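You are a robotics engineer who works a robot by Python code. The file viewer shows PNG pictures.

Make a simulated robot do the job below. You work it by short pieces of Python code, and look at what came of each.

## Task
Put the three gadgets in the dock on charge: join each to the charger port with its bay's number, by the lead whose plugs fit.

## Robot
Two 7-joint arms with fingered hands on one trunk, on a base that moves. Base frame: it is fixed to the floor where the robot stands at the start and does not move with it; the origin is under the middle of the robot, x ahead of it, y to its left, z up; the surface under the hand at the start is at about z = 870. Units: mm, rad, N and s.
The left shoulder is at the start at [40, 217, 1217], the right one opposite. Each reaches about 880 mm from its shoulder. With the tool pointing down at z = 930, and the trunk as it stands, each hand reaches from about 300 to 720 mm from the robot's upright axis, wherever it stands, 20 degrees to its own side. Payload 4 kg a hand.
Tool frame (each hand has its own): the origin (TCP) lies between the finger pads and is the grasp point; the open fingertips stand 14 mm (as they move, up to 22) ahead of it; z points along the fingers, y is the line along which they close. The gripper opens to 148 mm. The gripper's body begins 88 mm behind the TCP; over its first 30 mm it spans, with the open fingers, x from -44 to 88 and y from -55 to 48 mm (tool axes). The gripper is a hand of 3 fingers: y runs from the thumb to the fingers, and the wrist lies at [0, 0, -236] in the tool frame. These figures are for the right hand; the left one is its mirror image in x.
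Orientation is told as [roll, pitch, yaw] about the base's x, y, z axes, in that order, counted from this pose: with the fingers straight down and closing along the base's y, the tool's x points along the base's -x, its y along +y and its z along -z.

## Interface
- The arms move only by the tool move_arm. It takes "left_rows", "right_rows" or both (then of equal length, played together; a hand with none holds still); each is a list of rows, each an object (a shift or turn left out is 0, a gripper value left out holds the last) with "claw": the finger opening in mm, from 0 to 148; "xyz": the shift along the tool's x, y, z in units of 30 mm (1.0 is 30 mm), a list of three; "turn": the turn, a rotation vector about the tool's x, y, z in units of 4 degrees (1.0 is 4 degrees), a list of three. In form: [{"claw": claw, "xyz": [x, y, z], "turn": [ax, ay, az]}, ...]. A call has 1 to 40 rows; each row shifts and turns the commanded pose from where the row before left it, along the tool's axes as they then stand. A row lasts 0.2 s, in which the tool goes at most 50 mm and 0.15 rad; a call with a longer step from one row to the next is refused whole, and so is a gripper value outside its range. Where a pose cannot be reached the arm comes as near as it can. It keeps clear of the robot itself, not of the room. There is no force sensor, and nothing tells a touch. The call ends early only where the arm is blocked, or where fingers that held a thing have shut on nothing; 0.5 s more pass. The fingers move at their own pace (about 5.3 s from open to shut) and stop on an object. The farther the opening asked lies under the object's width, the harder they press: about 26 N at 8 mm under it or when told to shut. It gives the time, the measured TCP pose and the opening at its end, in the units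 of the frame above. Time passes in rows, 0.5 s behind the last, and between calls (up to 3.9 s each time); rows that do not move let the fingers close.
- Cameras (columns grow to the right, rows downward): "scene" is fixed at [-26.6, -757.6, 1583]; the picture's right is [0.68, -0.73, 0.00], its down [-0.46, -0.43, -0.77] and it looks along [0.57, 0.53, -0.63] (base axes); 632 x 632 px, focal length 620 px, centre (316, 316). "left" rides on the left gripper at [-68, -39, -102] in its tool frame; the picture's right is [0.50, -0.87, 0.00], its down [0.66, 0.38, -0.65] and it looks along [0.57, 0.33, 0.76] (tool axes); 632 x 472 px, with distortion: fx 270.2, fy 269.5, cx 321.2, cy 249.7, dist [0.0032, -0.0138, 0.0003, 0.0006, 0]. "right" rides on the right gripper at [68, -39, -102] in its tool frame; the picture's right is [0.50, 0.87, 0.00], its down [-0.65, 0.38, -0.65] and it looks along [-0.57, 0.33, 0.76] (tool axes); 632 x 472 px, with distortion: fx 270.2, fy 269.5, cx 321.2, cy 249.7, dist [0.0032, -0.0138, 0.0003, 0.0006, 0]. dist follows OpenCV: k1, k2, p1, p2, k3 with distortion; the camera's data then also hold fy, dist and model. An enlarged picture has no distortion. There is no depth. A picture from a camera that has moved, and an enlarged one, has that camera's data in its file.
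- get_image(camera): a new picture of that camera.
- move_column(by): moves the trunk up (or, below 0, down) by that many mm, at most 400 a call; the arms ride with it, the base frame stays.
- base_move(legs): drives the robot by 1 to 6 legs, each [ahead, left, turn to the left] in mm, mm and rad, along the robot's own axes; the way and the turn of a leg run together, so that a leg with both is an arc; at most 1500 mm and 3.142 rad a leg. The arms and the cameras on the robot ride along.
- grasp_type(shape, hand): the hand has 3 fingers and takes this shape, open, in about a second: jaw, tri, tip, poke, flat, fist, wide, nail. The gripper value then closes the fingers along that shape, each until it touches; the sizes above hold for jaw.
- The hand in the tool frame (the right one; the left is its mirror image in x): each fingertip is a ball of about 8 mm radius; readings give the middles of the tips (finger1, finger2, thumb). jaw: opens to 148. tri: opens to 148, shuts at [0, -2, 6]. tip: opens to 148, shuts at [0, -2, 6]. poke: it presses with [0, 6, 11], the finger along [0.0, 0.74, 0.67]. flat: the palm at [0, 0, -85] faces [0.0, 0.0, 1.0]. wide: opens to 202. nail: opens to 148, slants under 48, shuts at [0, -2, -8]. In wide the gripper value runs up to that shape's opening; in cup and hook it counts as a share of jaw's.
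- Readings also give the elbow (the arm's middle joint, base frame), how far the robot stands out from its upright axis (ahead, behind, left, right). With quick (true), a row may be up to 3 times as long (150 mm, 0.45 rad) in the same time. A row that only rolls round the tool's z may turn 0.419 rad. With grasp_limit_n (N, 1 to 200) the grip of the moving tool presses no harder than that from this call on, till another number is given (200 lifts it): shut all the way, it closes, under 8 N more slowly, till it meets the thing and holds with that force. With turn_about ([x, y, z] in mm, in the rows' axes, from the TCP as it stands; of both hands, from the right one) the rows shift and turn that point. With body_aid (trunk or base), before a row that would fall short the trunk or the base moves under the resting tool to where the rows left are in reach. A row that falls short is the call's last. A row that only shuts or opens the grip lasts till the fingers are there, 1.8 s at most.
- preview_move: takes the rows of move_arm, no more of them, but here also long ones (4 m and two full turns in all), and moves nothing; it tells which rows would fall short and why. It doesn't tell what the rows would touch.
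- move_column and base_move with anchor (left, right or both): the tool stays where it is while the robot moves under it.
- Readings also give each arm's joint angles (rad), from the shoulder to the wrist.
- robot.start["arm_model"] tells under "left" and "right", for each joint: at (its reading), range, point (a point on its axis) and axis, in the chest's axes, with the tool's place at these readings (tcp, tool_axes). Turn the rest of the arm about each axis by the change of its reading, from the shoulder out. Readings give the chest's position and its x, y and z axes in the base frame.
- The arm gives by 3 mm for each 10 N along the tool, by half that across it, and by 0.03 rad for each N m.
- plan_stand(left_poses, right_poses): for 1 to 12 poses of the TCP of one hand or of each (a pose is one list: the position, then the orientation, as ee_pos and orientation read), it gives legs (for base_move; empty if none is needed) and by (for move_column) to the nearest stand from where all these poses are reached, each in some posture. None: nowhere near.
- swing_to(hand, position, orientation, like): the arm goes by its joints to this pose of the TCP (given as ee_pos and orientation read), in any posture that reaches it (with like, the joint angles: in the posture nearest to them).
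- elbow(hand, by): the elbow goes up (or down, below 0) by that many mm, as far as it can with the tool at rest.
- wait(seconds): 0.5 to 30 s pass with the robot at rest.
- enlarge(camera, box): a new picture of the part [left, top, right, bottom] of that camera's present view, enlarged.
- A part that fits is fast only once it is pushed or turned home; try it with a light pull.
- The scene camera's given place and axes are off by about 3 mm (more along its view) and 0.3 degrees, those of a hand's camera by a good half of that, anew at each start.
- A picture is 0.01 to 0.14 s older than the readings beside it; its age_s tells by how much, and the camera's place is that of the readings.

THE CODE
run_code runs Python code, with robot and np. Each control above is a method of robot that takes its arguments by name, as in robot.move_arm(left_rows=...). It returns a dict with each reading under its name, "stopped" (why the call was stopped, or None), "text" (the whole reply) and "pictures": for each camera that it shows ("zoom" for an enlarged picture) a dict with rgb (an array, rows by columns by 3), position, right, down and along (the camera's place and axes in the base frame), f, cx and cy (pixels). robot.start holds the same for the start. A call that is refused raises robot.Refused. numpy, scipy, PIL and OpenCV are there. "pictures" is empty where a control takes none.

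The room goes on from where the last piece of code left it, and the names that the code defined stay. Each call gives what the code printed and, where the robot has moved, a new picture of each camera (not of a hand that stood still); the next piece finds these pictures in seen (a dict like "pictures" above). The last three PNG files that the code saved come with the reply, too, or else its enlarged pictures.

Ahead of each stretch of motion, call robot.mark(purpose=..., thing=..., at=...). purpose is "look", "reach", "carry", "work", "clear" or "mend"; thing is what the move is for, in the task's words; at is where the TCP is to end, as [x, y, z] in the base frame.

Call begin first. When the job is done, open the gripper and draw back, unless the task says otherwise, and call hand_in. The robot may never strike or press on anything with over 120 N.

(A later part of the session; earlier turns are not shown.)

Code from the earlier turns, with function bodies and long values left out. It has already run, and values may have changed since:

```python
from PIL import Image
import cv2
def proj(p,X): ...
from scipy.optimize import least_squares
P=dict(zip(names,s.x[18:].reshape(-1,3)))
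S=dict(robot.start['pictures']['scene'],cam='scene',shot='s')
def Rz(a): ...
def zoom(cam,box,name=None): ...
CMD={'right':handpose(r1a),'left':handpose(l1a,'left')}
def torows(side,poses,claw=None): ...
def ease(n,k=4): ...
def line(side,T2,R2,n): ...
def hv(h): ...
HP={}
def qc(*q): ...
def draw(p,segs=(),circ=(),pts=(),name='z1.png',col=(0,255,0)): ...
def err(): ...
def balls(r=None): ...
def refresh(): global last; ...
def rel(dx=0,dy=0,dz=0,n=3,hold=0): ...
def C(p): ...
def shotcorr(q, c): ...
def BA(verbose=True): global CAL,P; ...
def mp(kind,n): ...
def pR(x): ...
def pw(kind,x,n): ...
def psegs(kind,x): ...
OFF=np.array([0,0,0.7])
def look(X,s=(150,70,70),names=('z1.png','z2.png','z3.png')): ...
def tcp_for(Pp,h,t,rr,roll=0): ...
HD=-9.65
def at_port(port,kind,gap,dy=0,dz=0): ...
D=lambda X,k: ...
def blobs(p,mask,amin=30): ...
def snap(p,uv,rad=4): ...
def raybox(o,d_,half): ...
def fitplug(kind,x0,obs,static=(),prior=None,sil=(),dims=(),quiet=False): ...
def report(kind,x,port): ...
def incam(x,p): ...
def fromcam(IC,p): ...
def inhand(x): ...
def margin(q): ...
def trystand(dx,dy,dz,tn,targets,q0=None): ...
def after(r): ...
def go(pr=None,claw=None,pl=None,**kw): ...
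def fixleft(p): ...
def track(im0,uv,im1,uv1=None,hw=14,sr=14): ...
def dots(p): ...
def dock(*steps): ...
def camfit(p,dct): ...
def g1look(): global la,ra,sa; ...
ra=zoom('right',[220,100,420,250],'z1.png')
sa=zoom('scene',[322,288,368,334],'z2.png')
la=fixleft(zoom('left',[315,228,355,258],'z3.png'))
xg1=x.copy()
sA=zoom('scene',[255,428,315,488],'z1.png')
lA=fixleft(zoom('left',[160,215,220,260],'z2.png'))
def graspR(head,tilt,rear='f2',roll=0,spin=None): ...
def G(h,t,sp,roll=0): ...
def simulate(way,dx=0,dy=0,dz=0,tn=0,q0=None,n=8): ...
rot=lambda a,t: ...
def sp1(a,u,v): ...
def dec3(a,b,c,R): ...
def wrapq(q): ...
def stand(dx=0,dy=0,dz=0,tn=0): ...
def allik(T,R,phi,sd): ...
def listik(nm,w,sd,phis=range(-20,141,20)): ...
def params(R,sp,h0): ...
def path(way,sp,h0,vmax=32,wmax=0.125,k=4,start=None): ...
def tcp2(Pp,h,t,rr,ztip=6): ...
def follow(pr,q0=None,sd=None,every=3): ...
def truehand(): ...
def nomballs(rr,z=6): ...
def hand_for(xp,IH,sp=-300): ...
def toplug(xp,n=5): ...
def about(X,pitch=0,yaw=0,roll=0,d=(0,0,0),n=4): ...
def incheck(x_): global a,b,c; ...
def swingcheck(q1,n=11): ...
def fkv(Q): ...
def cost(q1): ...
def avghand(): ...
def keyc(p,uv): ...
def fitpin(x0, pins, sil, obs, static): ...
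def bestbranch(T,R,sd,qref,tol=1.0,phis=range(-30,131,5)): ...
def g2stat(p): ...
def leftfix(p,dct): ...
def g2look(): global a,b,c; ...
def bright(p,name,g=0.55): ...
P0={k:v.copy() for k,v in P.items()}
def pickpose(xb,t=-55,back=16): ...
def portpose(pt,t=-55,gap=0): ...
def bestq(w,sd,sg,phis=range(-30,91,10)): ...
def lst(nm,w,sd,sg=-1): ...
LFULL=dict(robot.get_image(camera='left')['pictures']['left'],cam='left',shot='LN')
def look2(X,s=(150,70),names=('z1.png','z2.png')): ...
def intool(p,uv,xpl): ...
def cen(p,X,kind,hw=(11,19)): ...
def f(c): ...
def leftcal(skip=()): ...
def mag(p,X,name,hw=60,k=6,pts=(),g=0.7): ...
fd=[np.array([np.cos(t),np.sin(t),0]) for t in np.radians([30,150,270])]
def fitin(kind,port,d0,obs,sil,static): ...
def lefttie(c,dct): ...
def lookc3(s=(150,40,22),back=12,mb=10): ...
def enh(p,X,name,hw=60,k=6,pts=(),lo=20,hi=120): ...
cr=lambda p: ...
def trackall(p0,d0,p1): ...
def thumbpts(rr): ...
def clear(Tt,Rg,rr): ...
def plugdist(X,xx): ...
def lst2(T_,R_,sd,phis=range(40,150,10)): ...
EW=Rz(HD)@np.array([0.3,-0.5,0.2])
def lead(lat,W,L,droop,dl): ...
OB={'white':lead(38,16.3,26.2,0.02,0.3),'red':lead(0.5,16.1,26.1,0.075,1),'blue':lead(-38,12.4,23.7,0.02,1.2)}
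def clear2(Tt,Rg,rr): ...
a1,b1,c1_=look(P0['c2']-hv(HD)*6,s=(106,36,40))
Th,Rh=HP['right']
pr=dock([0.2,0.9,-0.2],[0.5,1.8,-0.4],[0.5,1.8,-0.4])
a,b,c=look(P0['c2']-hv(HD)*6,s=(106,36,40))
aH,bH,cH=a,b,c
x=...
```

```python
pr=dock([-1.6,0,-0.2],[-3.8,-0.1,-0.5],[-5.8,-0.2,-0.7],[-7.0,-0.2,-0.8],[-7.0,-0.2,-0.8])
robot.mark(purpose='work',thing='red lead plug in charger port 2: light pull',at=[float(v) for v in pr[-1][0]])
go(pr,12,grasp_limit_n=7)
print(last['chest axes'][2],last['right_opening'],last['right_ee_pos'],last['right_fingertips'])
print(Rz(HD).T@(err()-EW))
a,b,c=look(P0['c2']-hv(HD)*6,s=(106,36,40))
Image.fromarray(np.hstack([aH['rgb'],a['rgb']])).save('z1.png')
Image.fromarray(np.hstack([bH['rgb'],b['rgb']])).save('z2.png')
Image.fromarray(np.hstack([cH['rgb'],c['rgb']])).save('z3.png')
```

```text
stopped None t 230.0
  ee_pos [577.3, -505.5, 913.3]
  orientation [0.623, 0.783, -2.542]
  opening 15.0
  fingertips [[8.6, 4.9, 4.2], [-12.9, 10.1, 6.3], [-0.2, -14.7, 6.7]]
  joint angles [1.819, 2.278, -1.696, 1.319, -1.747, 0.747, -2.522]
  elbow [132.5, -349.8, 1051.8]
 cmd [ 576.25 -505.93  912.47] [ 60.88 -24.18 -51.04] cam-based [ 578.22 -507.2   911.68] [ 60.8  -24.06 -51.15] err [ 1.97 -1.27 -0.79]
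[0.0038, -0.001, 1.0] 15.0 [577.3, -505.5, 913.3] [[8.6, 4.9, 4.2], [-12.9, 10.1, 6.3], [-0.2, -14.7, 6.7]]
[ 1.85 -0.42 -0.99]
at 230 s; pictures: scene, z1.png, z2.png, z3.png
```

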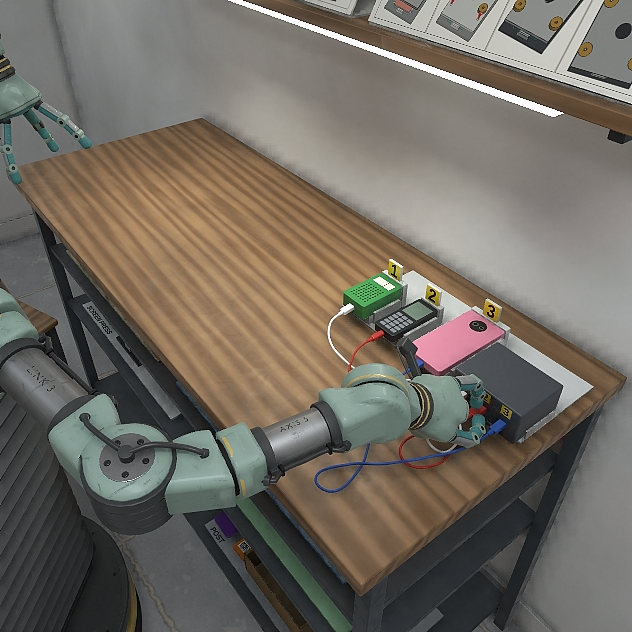

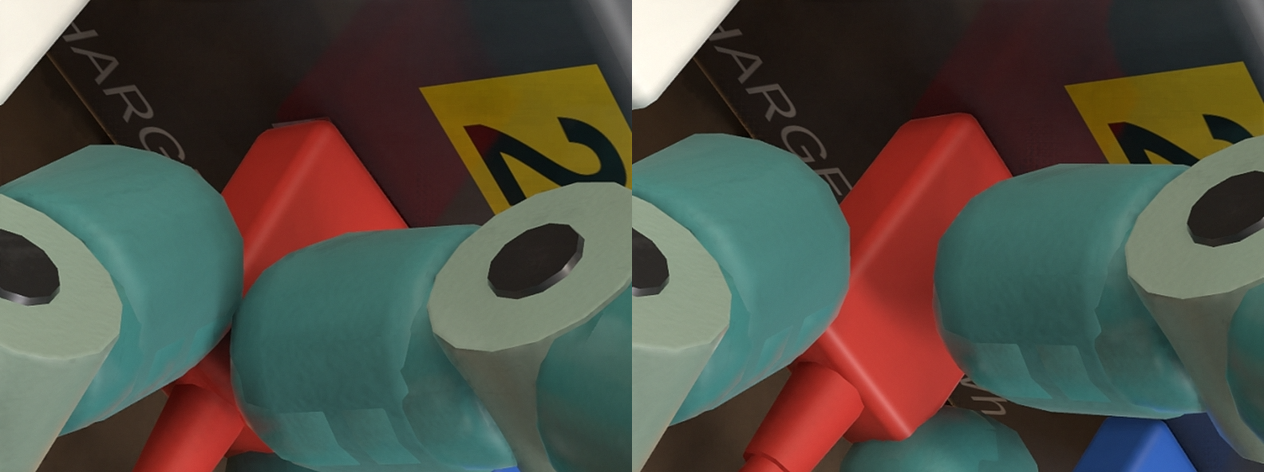

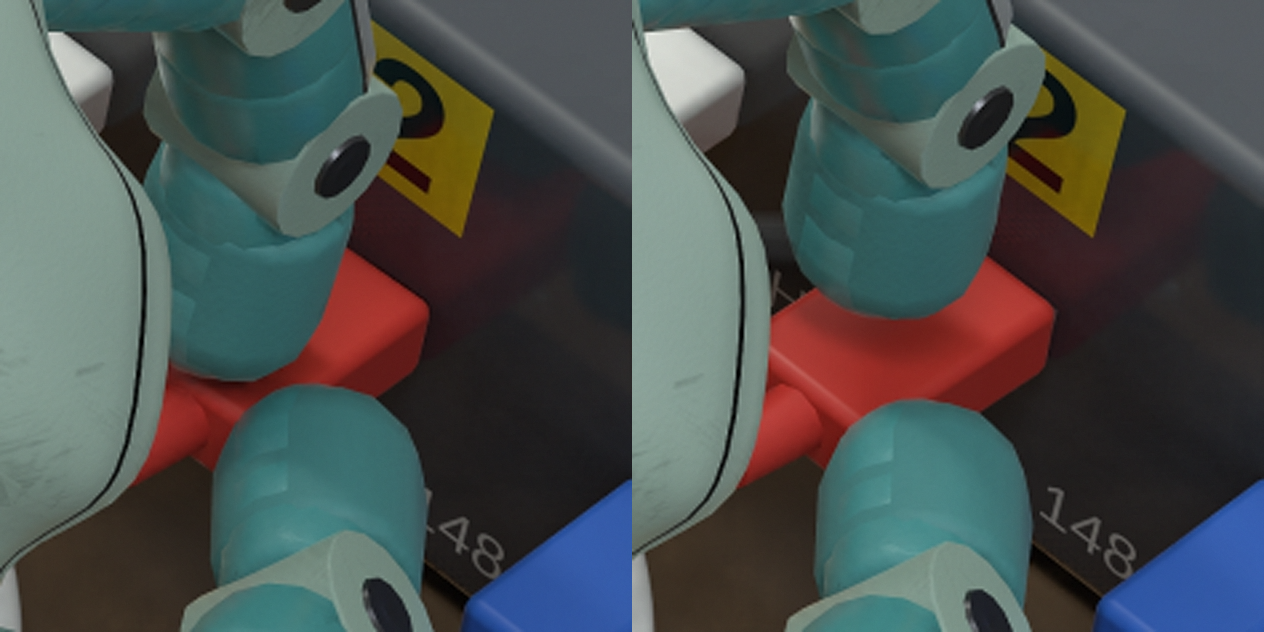

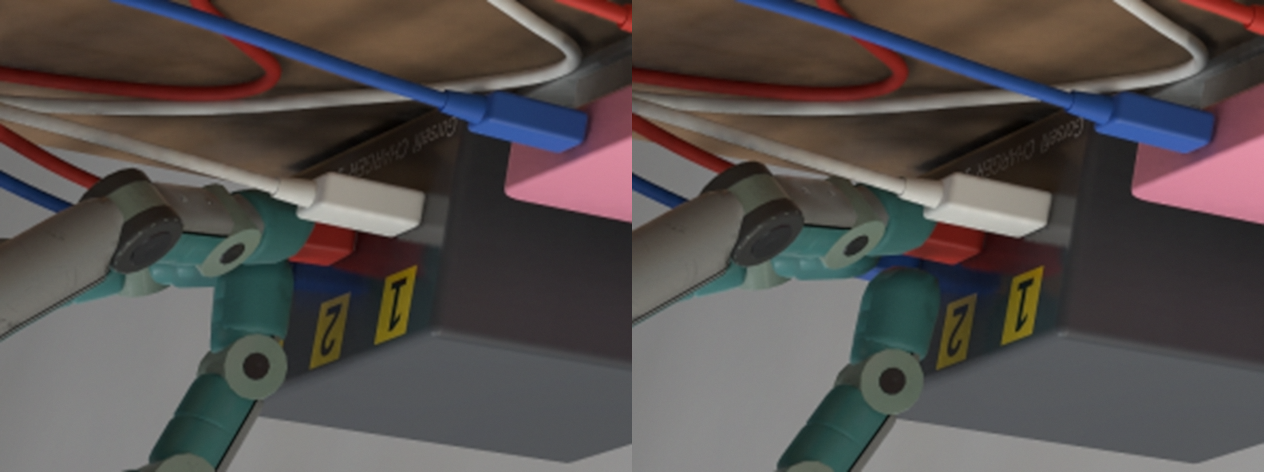

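```python
aP,bP=a,b
x=fitplug('A2',np.array([602,-512.4,902.4,-9,0,0.]),[],static=[(a,{'lab2bl':(433,85.5),'lab2tl':(611,61.5)})],prior=np.array([2,2,2,8,8,3.]),
 sil=[(a,[(228,175),(242,156),(258,135),(288,118),(310,115),(345,130),(360,150),(372,167),(295,417),(315,392)]),
      (b,[(372,268),(390,282),(408,295),(420,330),(417,355),(400,380),(380,394),(360,408),(186,464),(170,298),(155,310)])])
print(D(x[:3],'c2'),x[3]-HD)
print('tip',D(pw('A2',x,'tip'),'c2'),'rear',D(pw('A2',x,'rear'),'c2'))
draw(a,psegs('A2',x),name='z1.png');draw(b,psegs('A2',x),name='z2.png')
Th,Rh=HP['right']
for t_ in last['right_fingertips']: print(D(Th+Rh@(np.array(t_)+OFF),'c2'), pR(x).T@(Th+Rh@(np.array(t_)+OFF)-x[:3]))
T,R=CMD['right']
for off_,r_ in [([0,0,0],15),([1,0,0],15),([0,0,0],18),([0,0,0],20),([-3,0,0],20),([-3,0,0],23),([-6,0,0],23),([-3,0,5],20),([-3,0,10],20),([-3,0,20],20),([-6,0,30],20)]:
    Tt=T+EW+Rz(HD)@np.array(off_,float)
    print(off_,r_,clear2(Tt,R,r_),[D(Tt+R@(fd[i]*r_+[0,0,6.3]+OFF),'c2').round(1).tolist() for i in range(3)])
```

```text
plug [ 602.07 -512.67  902.66  -12.16   -1.41   -3.96] sd [0.09 0.07 0.13 0.33 0.43 0.94] cost 17.8 {}
 res [-1.2 -0.6  0.2  1.7  0.4 -1.4  0.  -0.3 -2.1  2.4  0.2  0.1  0.1  1.2  0.4 -0.3  0.   0.4  1.1  1.2  0.4] shot [-1.2  0.   0.8  0.4 -0.1 -0.1]
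[ 0.51 -0.01  0.25] -2.5095492610656045
tip [ 9.4  -0.4   0.46] rear [-25.53   1.13  -0.39]
[-14.24   1.23  14.57] [-14.43  -0.42  14.69]
[-22.03 -13.89   0.28] [-21.9  -14.85  -0.46]
[-21.89  13.94  -1.17] [-23.01  12.98   0.04]
[0, 0, 0] 15 ({'white': (5.7, 4.9), 'red': (-4.1, 4.7), 'blue': (10.6, 6.5)}, 3.0) [[-11.4, 1.5, 18.5], [-24.6, -11.2, 0.1], [-24.1, 14.8, 0.1]]
[1, 0, 0] 15 ({'white': (5.4, 4.6), 'red': (-4.4, 5.1), 'blue': (10.3, 6.5)}, 2.0) [[-10.4, 1.5, 18.5], [-23.6, -11.2, 0.1], [-23.1, 14.8, 0.1]]
[0, 0, 0] 18 ({'white': (3.5, 2.9), 'red': (-1.7, 6.3), 'blue': (8.5, 4.7)}, 1.3) [[-9.7, 1.5, 21.0], [-25.5, -13.8, -1.1], [-24.9, 17.4, -1.1]]
[0, 0, 0] 20 ({'white': (2.1, 1.7), 'red': (-0.0, 7.6), 'blue': (7.1, 3.6)}, 0.2) [[-8.6, 1.5, 22.6], [-26.1, -15.5, -2.0], [-25.4, 19.1, -2.0]]
[-3, 0, 0] 20 ({'white': (3.2, 2.3), 'red': (1.3, 6.3), 'blue': (8.0, 4.0)}, 3.2) [[-11.6, 1.5, 22.6], [-29.1, -15.5, -2.0], [-28.4, 19.1, -2.0]]
[-3, 0, 0] 23 ({'white': (1.0, 0.1), 'red': (3.9, 8.6), 'blue': (6.0, 2.0)}, 1.4) [[-9.8, 1.4, 25.1], [-30.0, -18.1, -3.2], [-29.2, 21.7, -3.2]]
[-6, 0, 0] 23 ({'white': (2.3, 0.6), 'red': (5.4, 8.0), 'blue': (7.0, 2.2)}, 4.4) [[-12.8, 1.4, 25.1], [-33.0, -18.1, -3.2], [-32.2, 21.7, -3.2]]
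[-3, 0, 5] 20 ({'white': (3.7, 5.3), 'red': (2.0, 7.2), 'blue': (9.1, 8.0)}, 3.2) [[-11.6, 1.5, 27.6], [-29.1, -15.5, 3.0], [-28.4, 19.1, 3.0]]
[-3, 0, 10] 20 ({'white': (5.4, 8.4), 'red': (4.2, 9.4), 'blue': (11.0, 11.4)}, 3.2) [[-11.6, 1.5, 32.6], [-29.1, -15.5, 8.0], [-28.4, 19.1, 8.0]]
[-3, 0, 20] 20 ({'white': (11.6, 15.8), 'red': (11.2, 16.0), 'blue': (16.2, 18.2)}, 3.2) [[-11.6, 1.5, 42.6], [-29.1, -15.5, 18.0], [-28.4, 19.1, 18.0]]
[-6, 0, 30] 20 ({'white': (20.4, 23.8), 'red': (20.6, 23.9), 'blue': (24.2, 25.7)}, 6.2) [[-14.6, 1.5, 52.6], [-32.1, -15.5, 28.0], [-31.4, 19.1, 28.0]]
at 230 s; pictures: z1.png, z2.png
```

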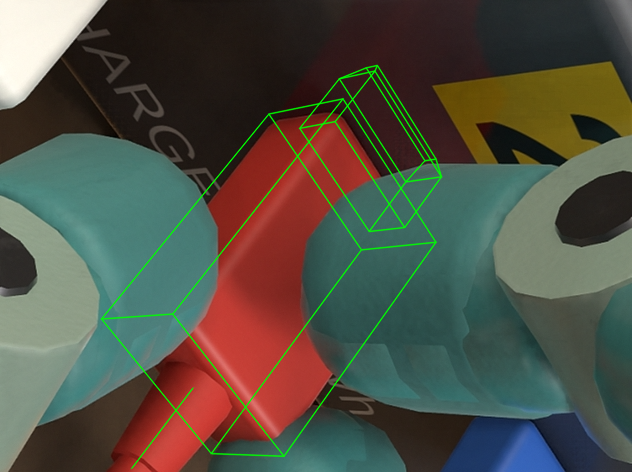

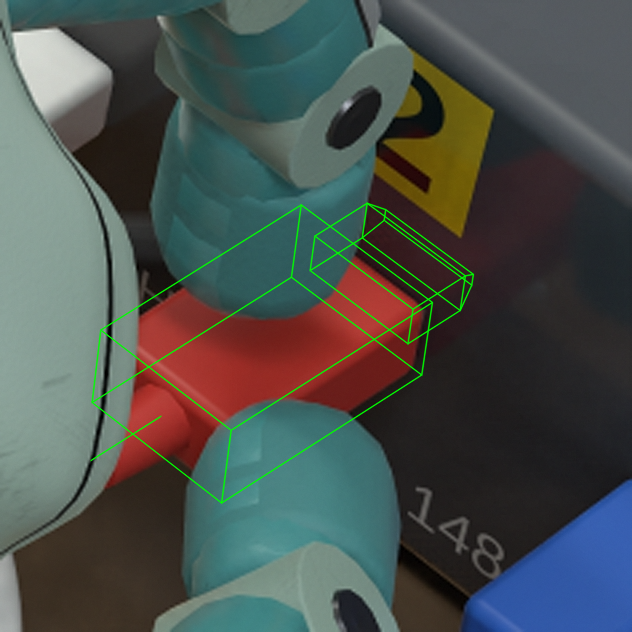

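```python
pr=dock([0.6,-0.9,0],[0.8,-1.4,0],[0.4,-1.5,0],[-1.2,-1.5,0.2],[-3.2,-1.5,1.0],[-4.5,-1.5,3.0])
robot.mark(purpose='clear',thing='red lead plug in charger port 2',at=[float(v) for v in pr[-1][0]])
go(pr,24)
print(last['chest axes'][2],last['right_opening'],last['right_ee_pos'],last['right_fingertips'])
print(Rz(HD).T@(err()-EW))
a,b,c=look(P0['c2']-hv(HD)*12,s=(200,50,50))
```

```text
stopped None t 231.9
  ee_pos [571.0, -507.6, 914.1]
  orientation [0.621, 0.786, -2.543]
  opening 23.5
  fingertips [[17.4, 10.1, 5.8], [-18.8, 9.7, 6.3], [-0.4, -19.7, 5.7]]
  joint angles [1.808, 2.292, -1.688, 1.332, -1.742, 0.752, -2.527]
  elbow [125.5, -351.2, 1047.8]
 cmd [ 571.56 -506.65  915.47] [ 60.88 -24.18 -51.04] cam-based [ 572.2  -506.9   915.05] [ 60.8  -23.94 -50.99] err [ 0.63 -0.25 -0.41]
[0.0036, -0.0008, 1.0] 23.5 [571.0, -507.6, 914.1] [[17.4, 10.1, 5.8], [-18.8, 9.7, 6.3], [-0.4, -19.7, 5.7]]
[ 0.37  0.36 -0.61]
at 232 s; pictures: scene, right, z1.png, z2.png, z3.png
```

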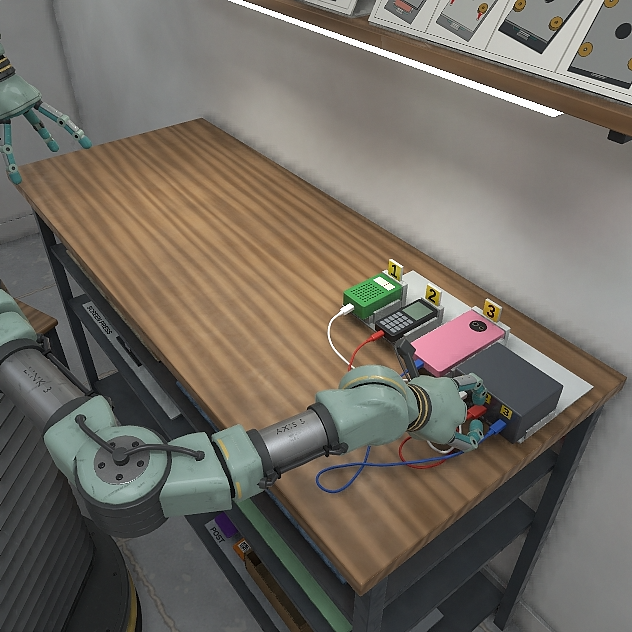

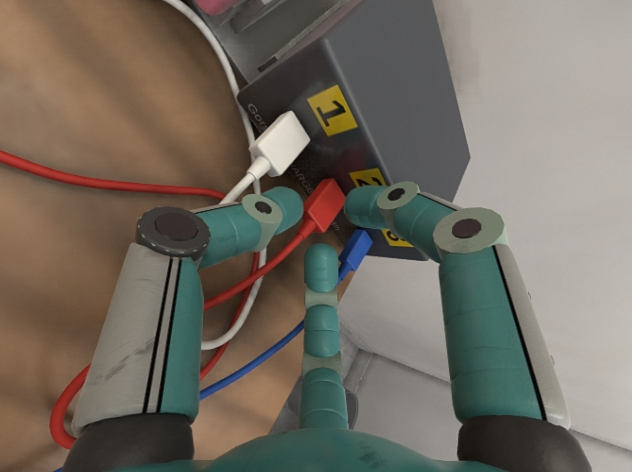

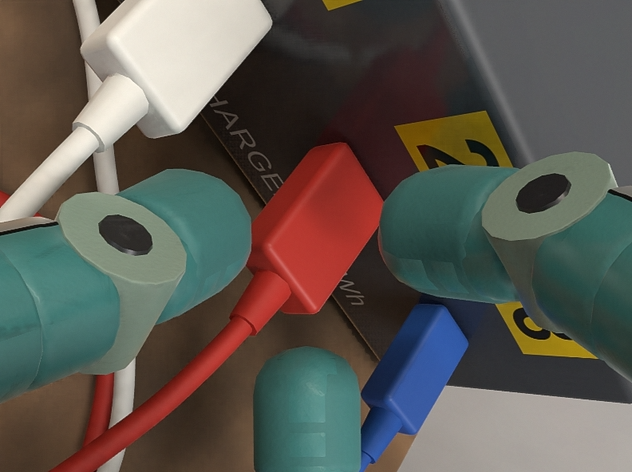

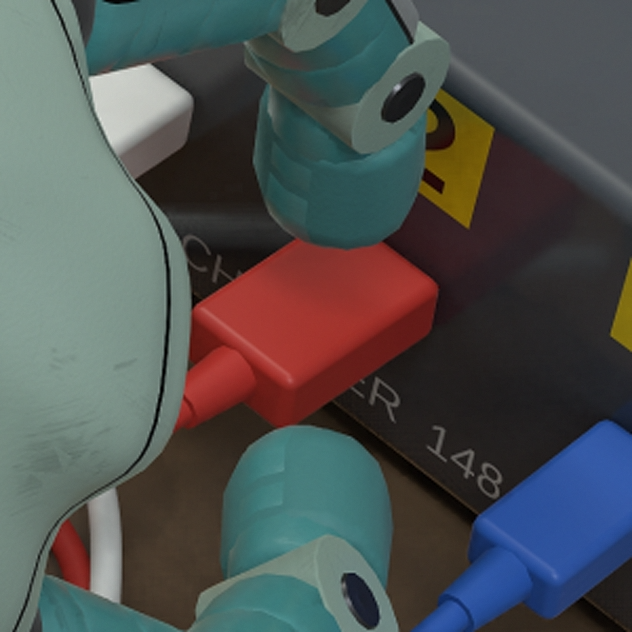

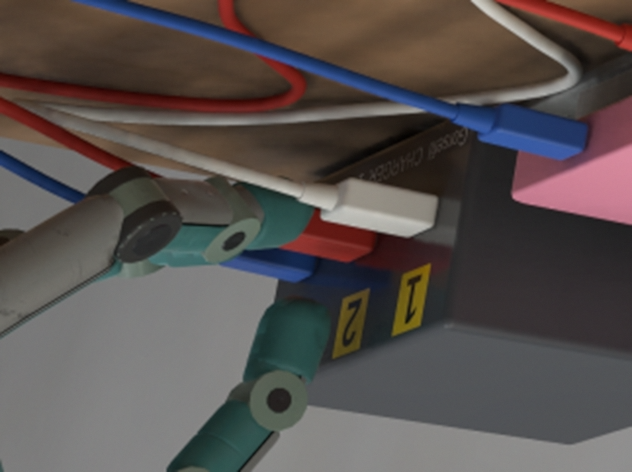

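```python
ims=[]
for k_ in ('c1','c2','c3'):
    a,b,c=look(P0[k_]-hv(HD)*6,s=(80,40,30))
    ims.append((a['rgb'],b['rgb'],c['rgb']))
for i,nm_ in enumerate(('z1.png','z2.png','z3.png')):
    Image.fromarray(np.hstack([im[i] for im in ims])).save(nm_)
T,R=CMD['right'];pp_=params(R,-300,-10);print(pp_)
W=lambda f,l,u:list(T+Rz(HD)@np.array([f,l,u],float))
way=[W(-2,0,15)+list(pp_),W(-8,0,40)+list(pp_),W(-60,0,95)+list(pp_),[380,-460,1040]+list(pp_)]
pr=path(way,-300,-10,vmax=32)
cl=[24 if p_[0][2]-T[2]<45 else 148 for p_ in pr]
for p_,c_ in zip(pr,cl): print(D(p_[0],'c2').round(1),c_,clear2(p_[0]+EW,p_[1],20))
print(robot.preview_move(right_rows=torows('right',pr,cl))['text'])
```

```text
[ -10.8  -55.  -300.     0. ]
[-31.4   0.8  20.2] 24 ({'white': (7.6, 10.0), 'red': (5.8, 9.9), 'blue': (10.2, 10.9)}, 5.5)
[-33.7   0.8  34.4] 24 ({'white': (17.2, 20.1), 'red': (16.6, 19.6), 'blue': (19.1, 20.4)}, 7.8)
[-39.4   0.8  55.3] 24 ({'white': (36.5, 37.8), 'red': (36.6, 38.3), 'blue': (37.2, 38.3)}, 13.5)
[-55.3   0.6  79.2] 148 ({'white': (61.9, 62.5), 'red': (62.7, 63.3), 'blue': (62.9, 63.0)}, 29.4)
[-76.1   0.6  99.1] 148 ({'white': (87.3, 85.9), 'red': (88.3, 86.6), 'blue': (88.7, 85.8)}, 50.2)
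[-101.3    1.2  112.8] 148 ({'white': (111.3, 105.1), 'red': (112.5, 105.5), 'blue': (113.3, 104.5)}, 75.4)
[-128.4    3.3  122.4] 148 ({'white': (134.8, 122.1), 'red': (136.4, 122.7), 'blue': (137.6, 121.9)}, 102.5)
[-156.2    6.1  129.5] 148 ({'white': (158.6, 138.7), 'red': (160.2, 139.2), 'blue': (162.2, 138.7)}, 130.3)
[-184.5    9.4  134.4] 148 ({'white': (182.6, 155.8), 'red': (184.3, 156.9), 'blue': (186.9, 156.9)}, 158.6)
[-205.8   12.   136.6] 148 ({'white': (200.7, 169.6), 'red': (202.3, 171.0), 'blue': (205.5, 171.3)}, 179.9)
[-220.1   13.8  137.4] 148 ({'white': (212.8, 179.1), 'red': (214.4, 180.7), 'blue': (217.8, 181.3)}, 194.2)
[-227.2   14.7  137.6] 148 ({'white': (218.8, 184.0), 'red': (220.4, 185.6), 'blue': (224.0, 186.3)}, 201.3)
every row is in reach
right fingertips at the last pose, as now bent (base frame): [[396.0, -463.0, 1053.0], [375.0, -478.0, 1027.0], [383.0, -443.0, 1028.0]]
at 232 s; pictures: scene, z1.png, z2.png, z3.png
```

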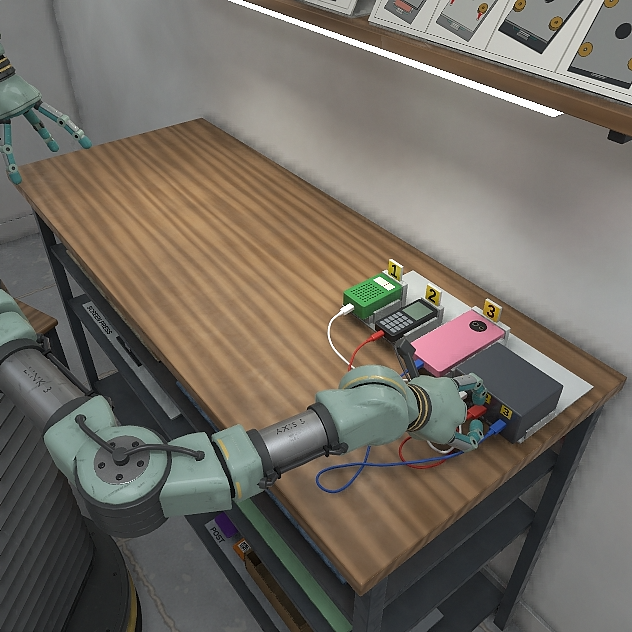

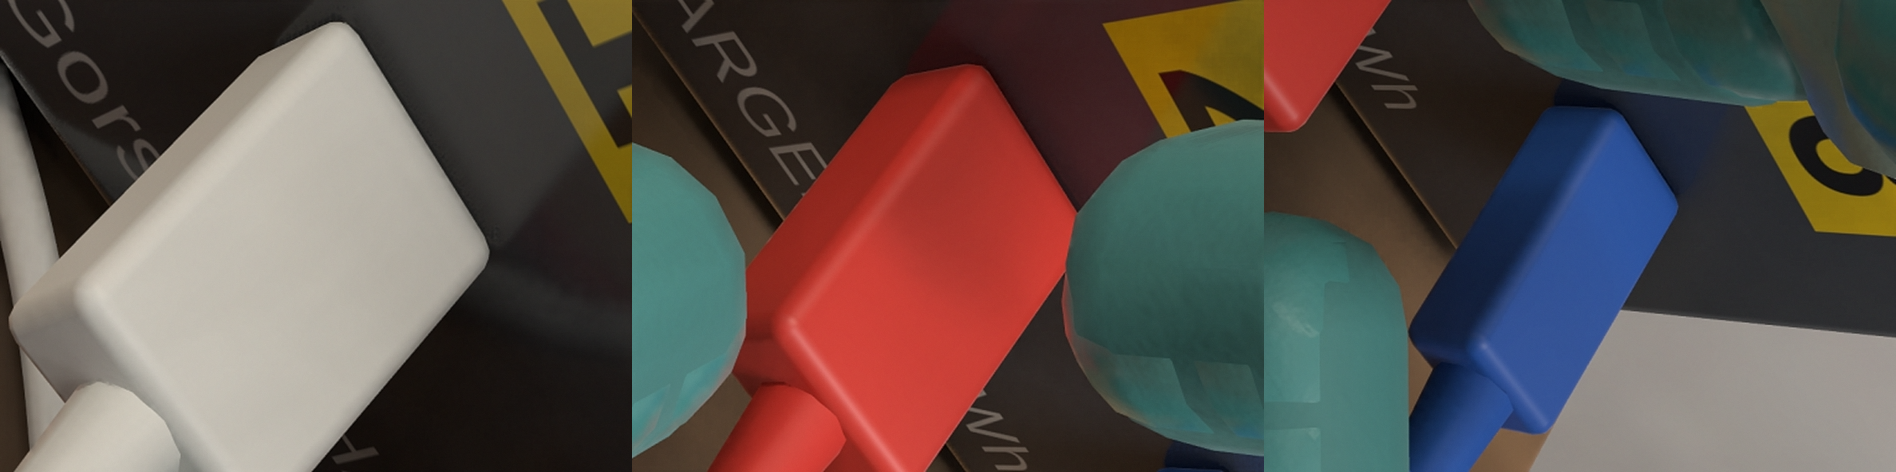

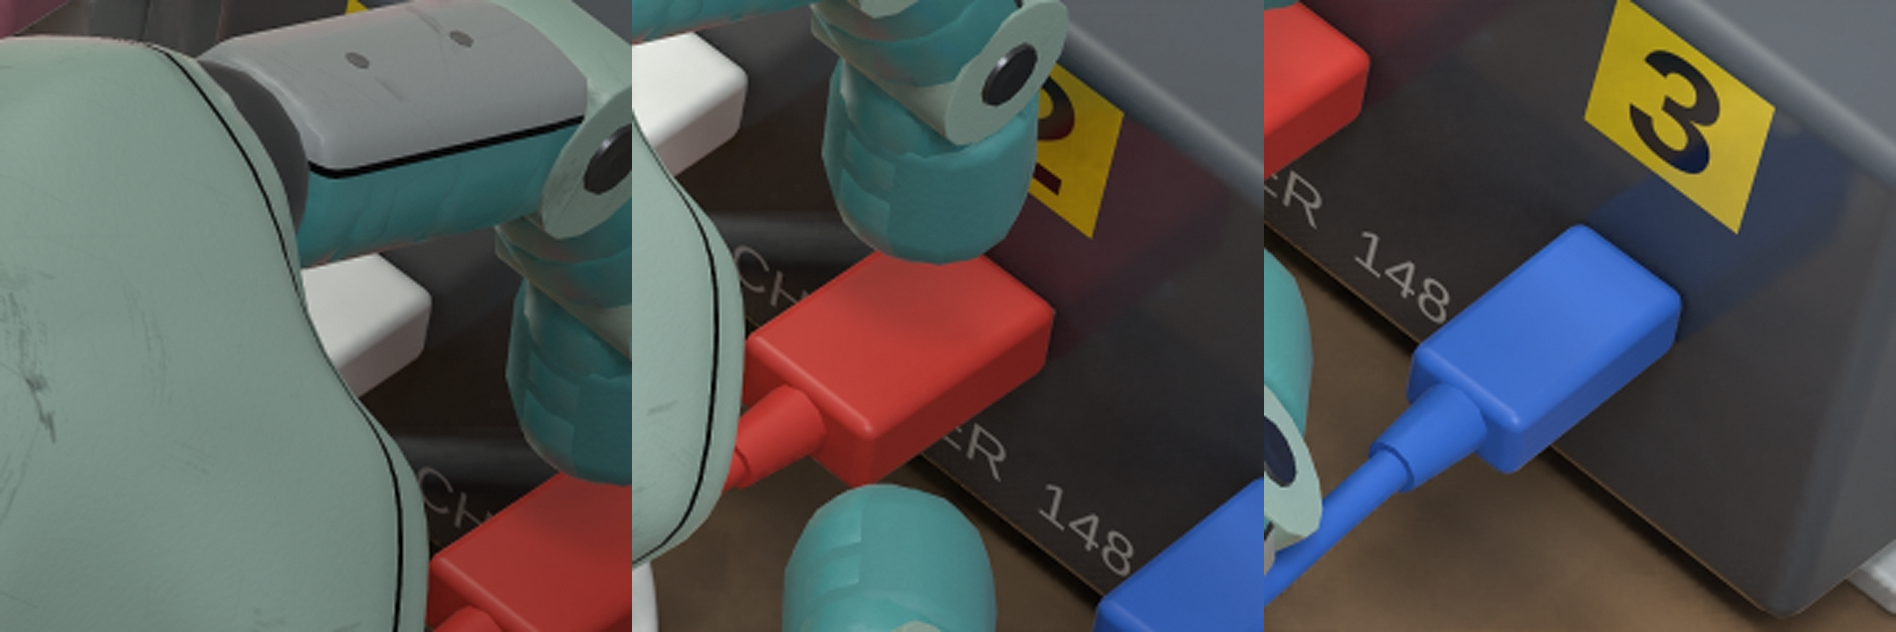

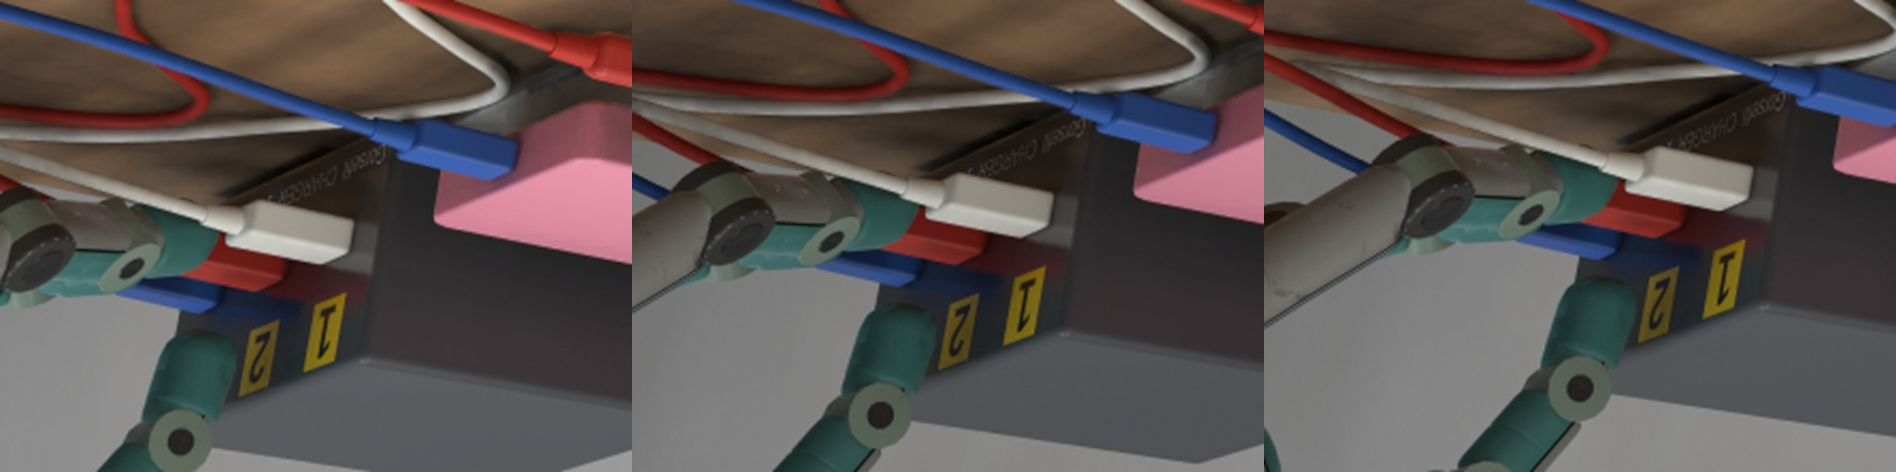

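```python
ims=[]
for k_ in ('g1','g2','g3'):
    X=P[k_]-hv(HD)*8
    row=[]
    for cam,base,w in (('scene',S,36),('left',LFULL,32)):
        u,v=proj(C(base),X);H_=base['rgb'].shape[0];hh=w*H_/632
        row.append(zoom(cam,[u-w/2,v-hh/2,u+w/2,v+hh/2])['rgb'])
    ims.append(row)
Image.fromarray(np.hstack([im[0] for im in ims])).save('z1.png')
Image.fromarray(np.hstack([im[1][::-1,::-1] for im in ims])).save('z2.png')
```

```text
at 232 s; pictures: z1.png, z2.png
```

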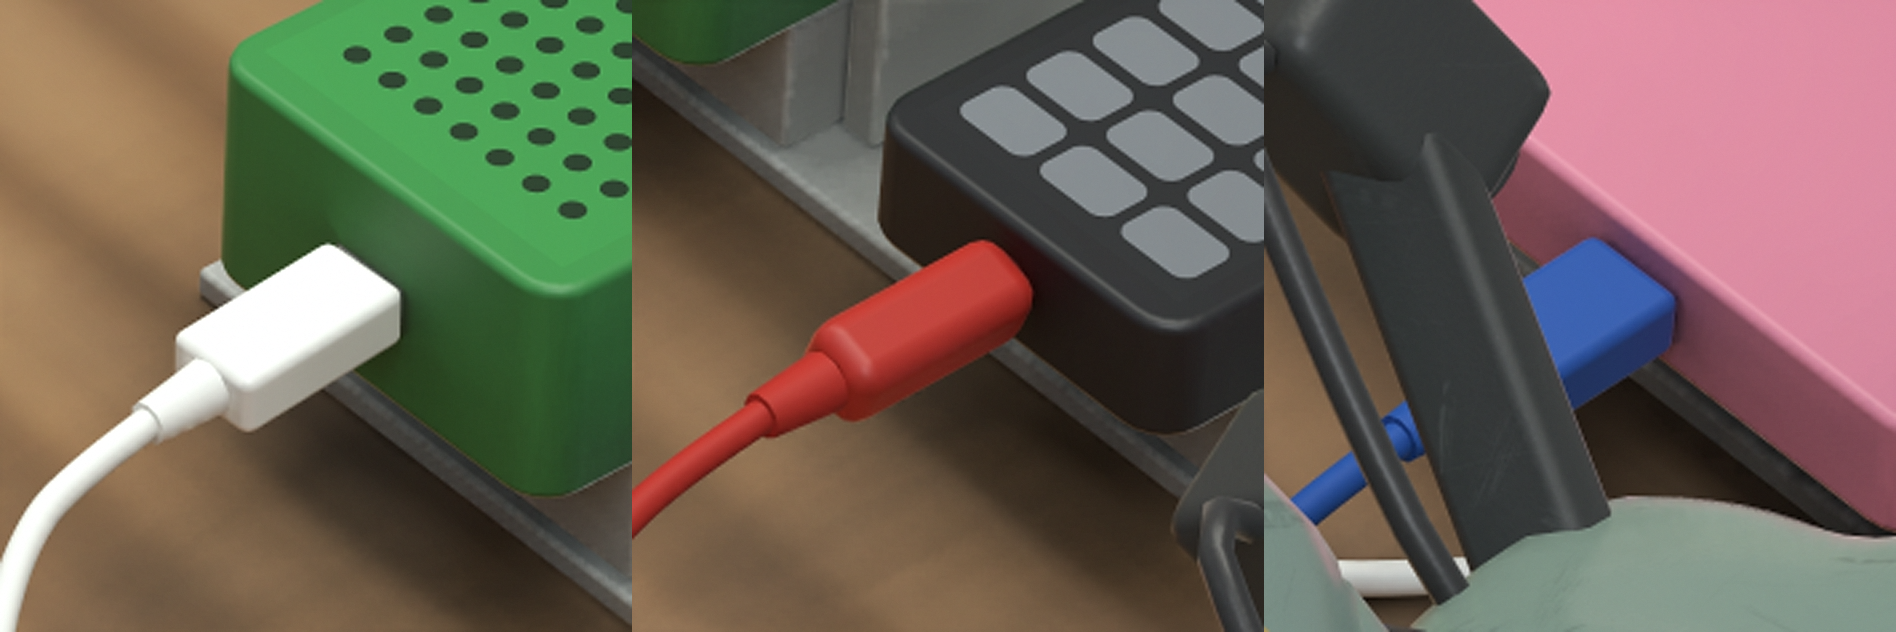

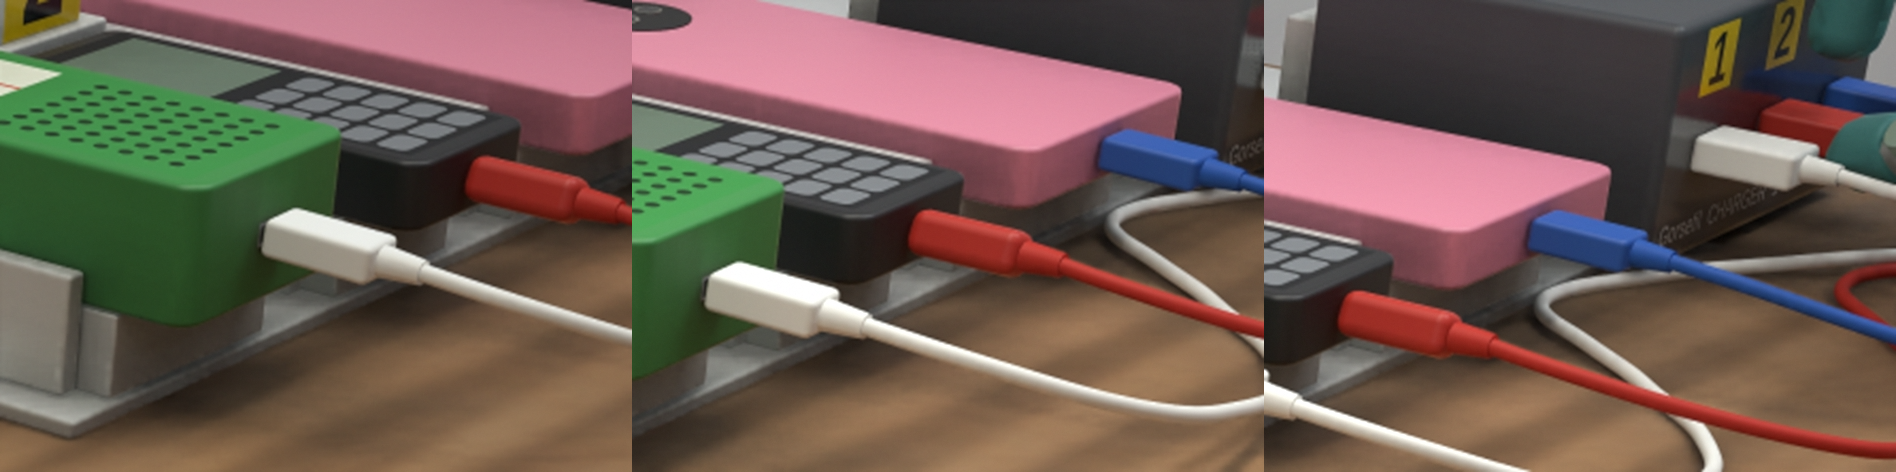

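```python
print(xg1, D(xg1[:3],'g1'))
X=P['g1']-hv(HD)*6
u,v=proj(C(S),X);sg1=zoom('scene',[u-16,v-16,u+16,v+16],'z1.png')
u,v=proj(C(LFULL),X);lg1=zoom('left',[u-12,v-9,u+12,v+9],'z2.png')
Image.fromarray(np.vstack([sA['rgb'],lA['rgb']])).save('z3.png')
```

```text
[ 650.14 -217.81  907.48   -9.47   -5.01    0.28] [-0.34 -0.36 -0.63]
at 232 s; pictures: z1.png, z2.png, z3.png
```

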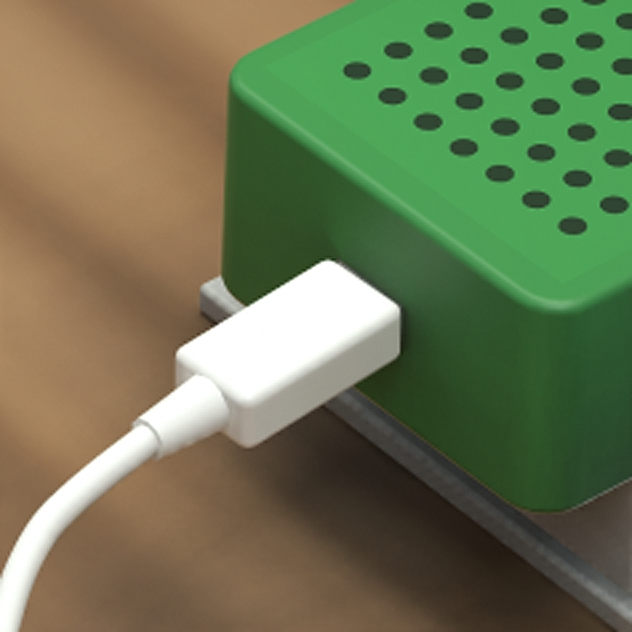

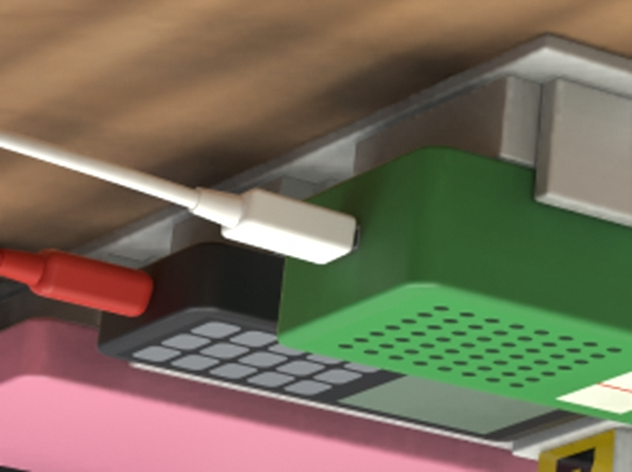

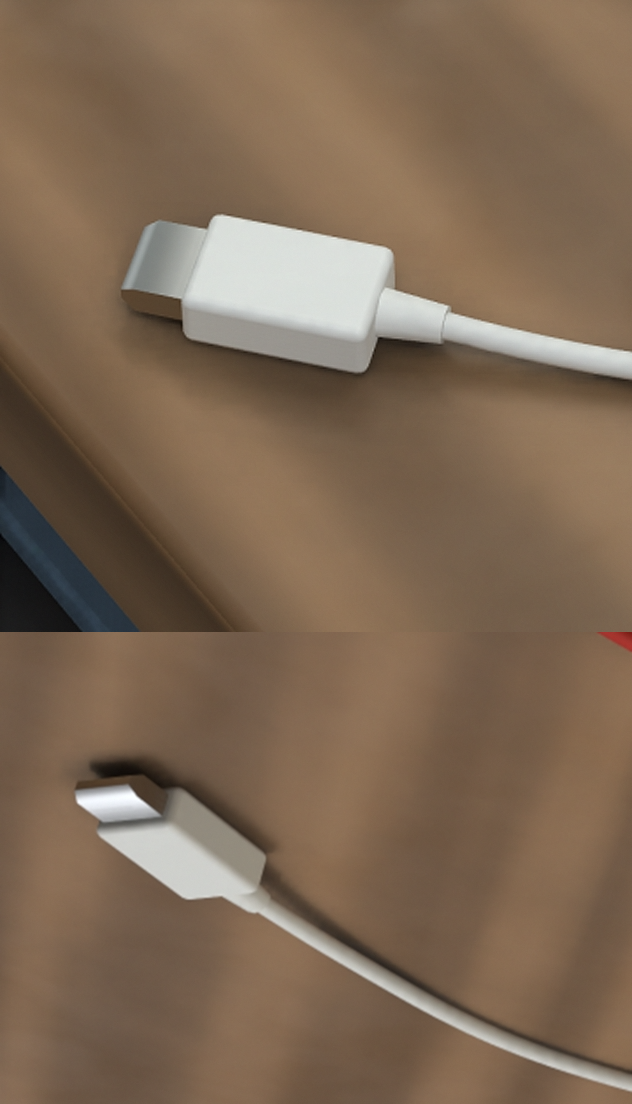

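```python
cand=[]
for k_,v_ in list(globals().items()):
    if isinstance(v_,dict) and 'rgb' in v_ and 'cam' in v_ and 'shot' in v_:
        try:
            uv=proj(C(v_),P['g1']);H_,W_=v_['rgb'].shape[:2]
            sc=v_['f']/np.linalg.norm(P['g1']-v_['position'])
            if 20<uv[0]<W_-20 and 20<uv[1]<H_-20 and (P['g1']-v_['position'])@v_['along']>0: cand.append((k_,v_['cam'],v_['shot'],round(sc,1)))
        except Exception as e: pass
print(cand)
leftcal(skip=('lab1','lab2','lab3'));fixleft(lg1)
draw(sg1,psegs('C',xg1),pts=[P[f'd{i}{j}'] for i in range(7) for j in range(8)],name='z1.png')
draw(lg1,psegs('C',xg1),pts=[P[f'd{i}{j}'] for i in range(7) for j in range(8)],name='z2.png')
```

```text
[('z1', 'scene', 's', np.float64(2.5)), ('z3', 'scene', 's', np.float64(2.1)), ('zg1', 'scene', 's', np.float64(5.1)), ('rd', 'right', 'r0', np.float64(1.9)), ('rd2', 'right', 'r0', np.float64(2.8)), ('S', 'scene', 's', np.float64(0.6)), ('r1a', 'right', 'r1', np.float64(3.3)), ('l2a', 'left', 'LN', np.float64(1.8)), ('LFULL', 'left', 'LN', np.float64(0.4)), ('la', 'left', 'Ll23', np.float64(7.4)), ('sa', 'scene', 's', np.float64(7.8)), ('r9a', 'right', 'r13', np.float64(8.0)), ('s9a', 'scene', 's', np.float64(5.1)), ('l9a', 'left', 'l2', np.float64(6.8)), ('s9b', 'scene', 's', np.float64(9.0)), ('r9c', 'right', 'r13', np.float64(6.4)), ('ra', 'right', 'r23', np.float64(7.0)), ('w3', 'right', 'r19', np.float64(6.5)), ('rb_', 'right', 'r23', np.float64(6.9)), ('pl0', 'left', 'l0', np.float64(0.7)), ('ln', 'left', 'LN', np.float64(1.8)), ('l2a_old', 'left', 'l2', np.float64(3.2)), ('base', 'left', 'LN', np.float64(0.4)), ('sg1', 'scene', 's', np.float64(9.0)), ('lg1', 'left', 'l93', np.float64(4.7))]
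leftcal ['s2', 's3', 'wall', 'w', 'rb'] [ 0.13 -0.04  0.    0.19 -0.17  0.11] 2.4
at 232 s; pictures: z1.png, z2.png
```

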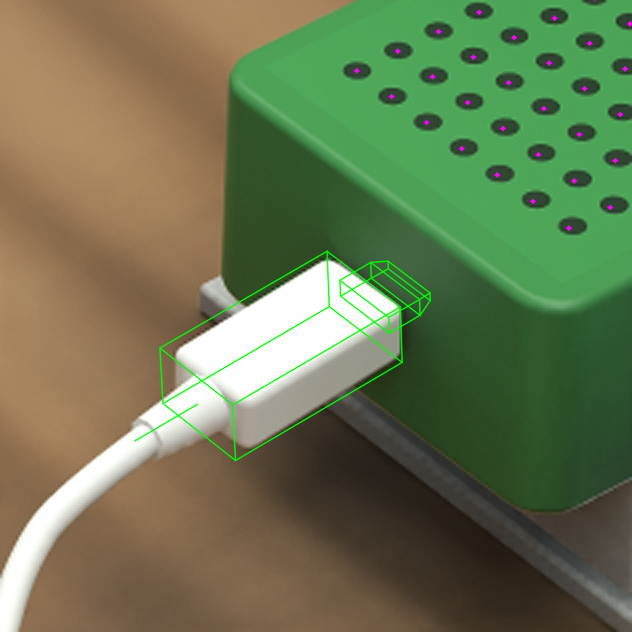

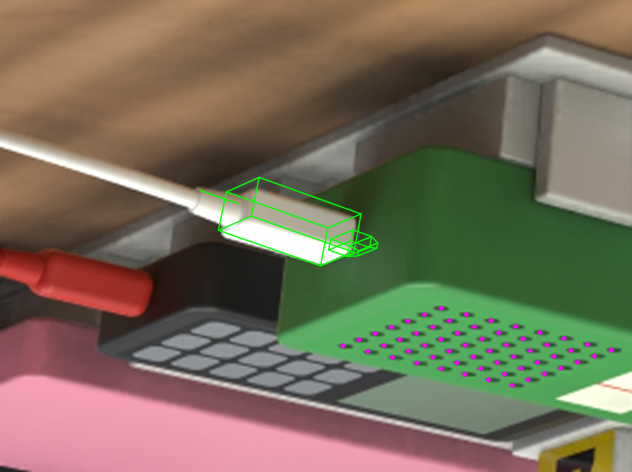

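```python
def dotshift(p,thr,amin):
    g_=cv2.GaussianBlur(p['rgb'],(0,0),0.8)[...,1]
    m_=g_<thr*cv2.medianBlur(np.ascontiguousarray(p['rgb'][...,1]),51)
    B=blobs(p,m_,amin);q=C(p);out={}
    for i in range(7):
        for j in range(8):
            uv=proj(q,P[f'd{i}{j}']);dd_=np.linalg.norm(B[:,:2]-uv,axis=1)
            if dd_.min()<5 and 15<uv[0]<615 and 15<uv[1]<p['rgb'].shape[0]-15: out[f'd{i}{j}']=B[dd_.argmin(),:2]
    return out
ds,dl_=dotshift(sg1,0.72,60),dotshift(lg1,0.8,15)
print(len(ds),len(dl_))
def radio(c,X): return P['g1']+Rz(HD)@[c[0],c[1],0]+Rz(c[2])@(X-P['g1'])
s=least_squares(lambda c:np.concatenate([proj(C(sg1),radio(c,P[n]))-uv for n,uv in ds.items()]),np.zeros(3));rc_=s.x;print('radio',rc_,s.cost)
print('left resid',np.mean([proj(C(lg1),radio(rc_,P[n]))-uv for n,uv in dl_.items()],0))
sh_=np.mean([proj(C(lg1),radio(rc_,P[n]))-uv for n,uv in dl_.items()],0)
lg1b=dict(lg1,cx=lg1['cx']-sh_[0],cy=lg1['cy']-sh_[1])
x=fitplug('C',xg1,[],prior=np.array([2,2,2,8,8,3.]),sil=[
 (sg1,[(200,335),(240,311),(280,288),(310,270),(350,271),(370,286),(388,300),(400,325),(400,342),(380,371),(345,392),(300,420),(270,437),(176,370),(233,441)]),
 (lg1b,[(280,195),(305,203),(335,212),(356,232),(345,258),(300,258),(270,248),(240,239)])])
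fc=radio(rc_,P['g1']);Rr=Rz(HD+rc_[2])
for n in ('base','tip','rear'): print(n,Rr.T@(pw('C',x,n)-fc))
print('yaw',x[3]-HD-rc_[2],'pitch',x[4])
draw(sg1,psegs('C',x),name='z1.png');draw(lg1b,psegs('C',x),name='z2.png')
print(ra['rgb'].shape,sa['rgb'].shape,la['rgb'].shape)
Image.fromarray(np.vstack([sa['rgb'],la['rgb'],ra['rgb']])).save('z3.png')
```

```text
24 56
radio [ 0.36 -0.18  0.73] 1.181035512955088
left resid [-0.52 -0.11]
plug [ 650.33 -218.05  907.8    -6.14   -2.81    2.06] sd [0.06 0.1  0.08 0.43 0.37 0.67] cost 2.1 {}
 res [-0.3 -0.5 -0.4 -0.4 -0.2  0.   0.3 -0.1  0.3 -0.3 -0.6 -0.1 -0.1  0.7 -0.1 -0.7 -0.4 -0.3  0.7 -0.5 -0.  -0.2 -0.4] shot []
base [-0.48 -0.38 -0.31]
tip [ 5.98 -0.06  0.01]
rear [-24.41  -1.54  -1.48]
yaw 2.7744598815824353 pitch -2.805499915047345
(472, 632, 3) (632, 632, 3) (472, 632, 3)
at 232 s; pictures: z1.png, z2.png, z3.png
```

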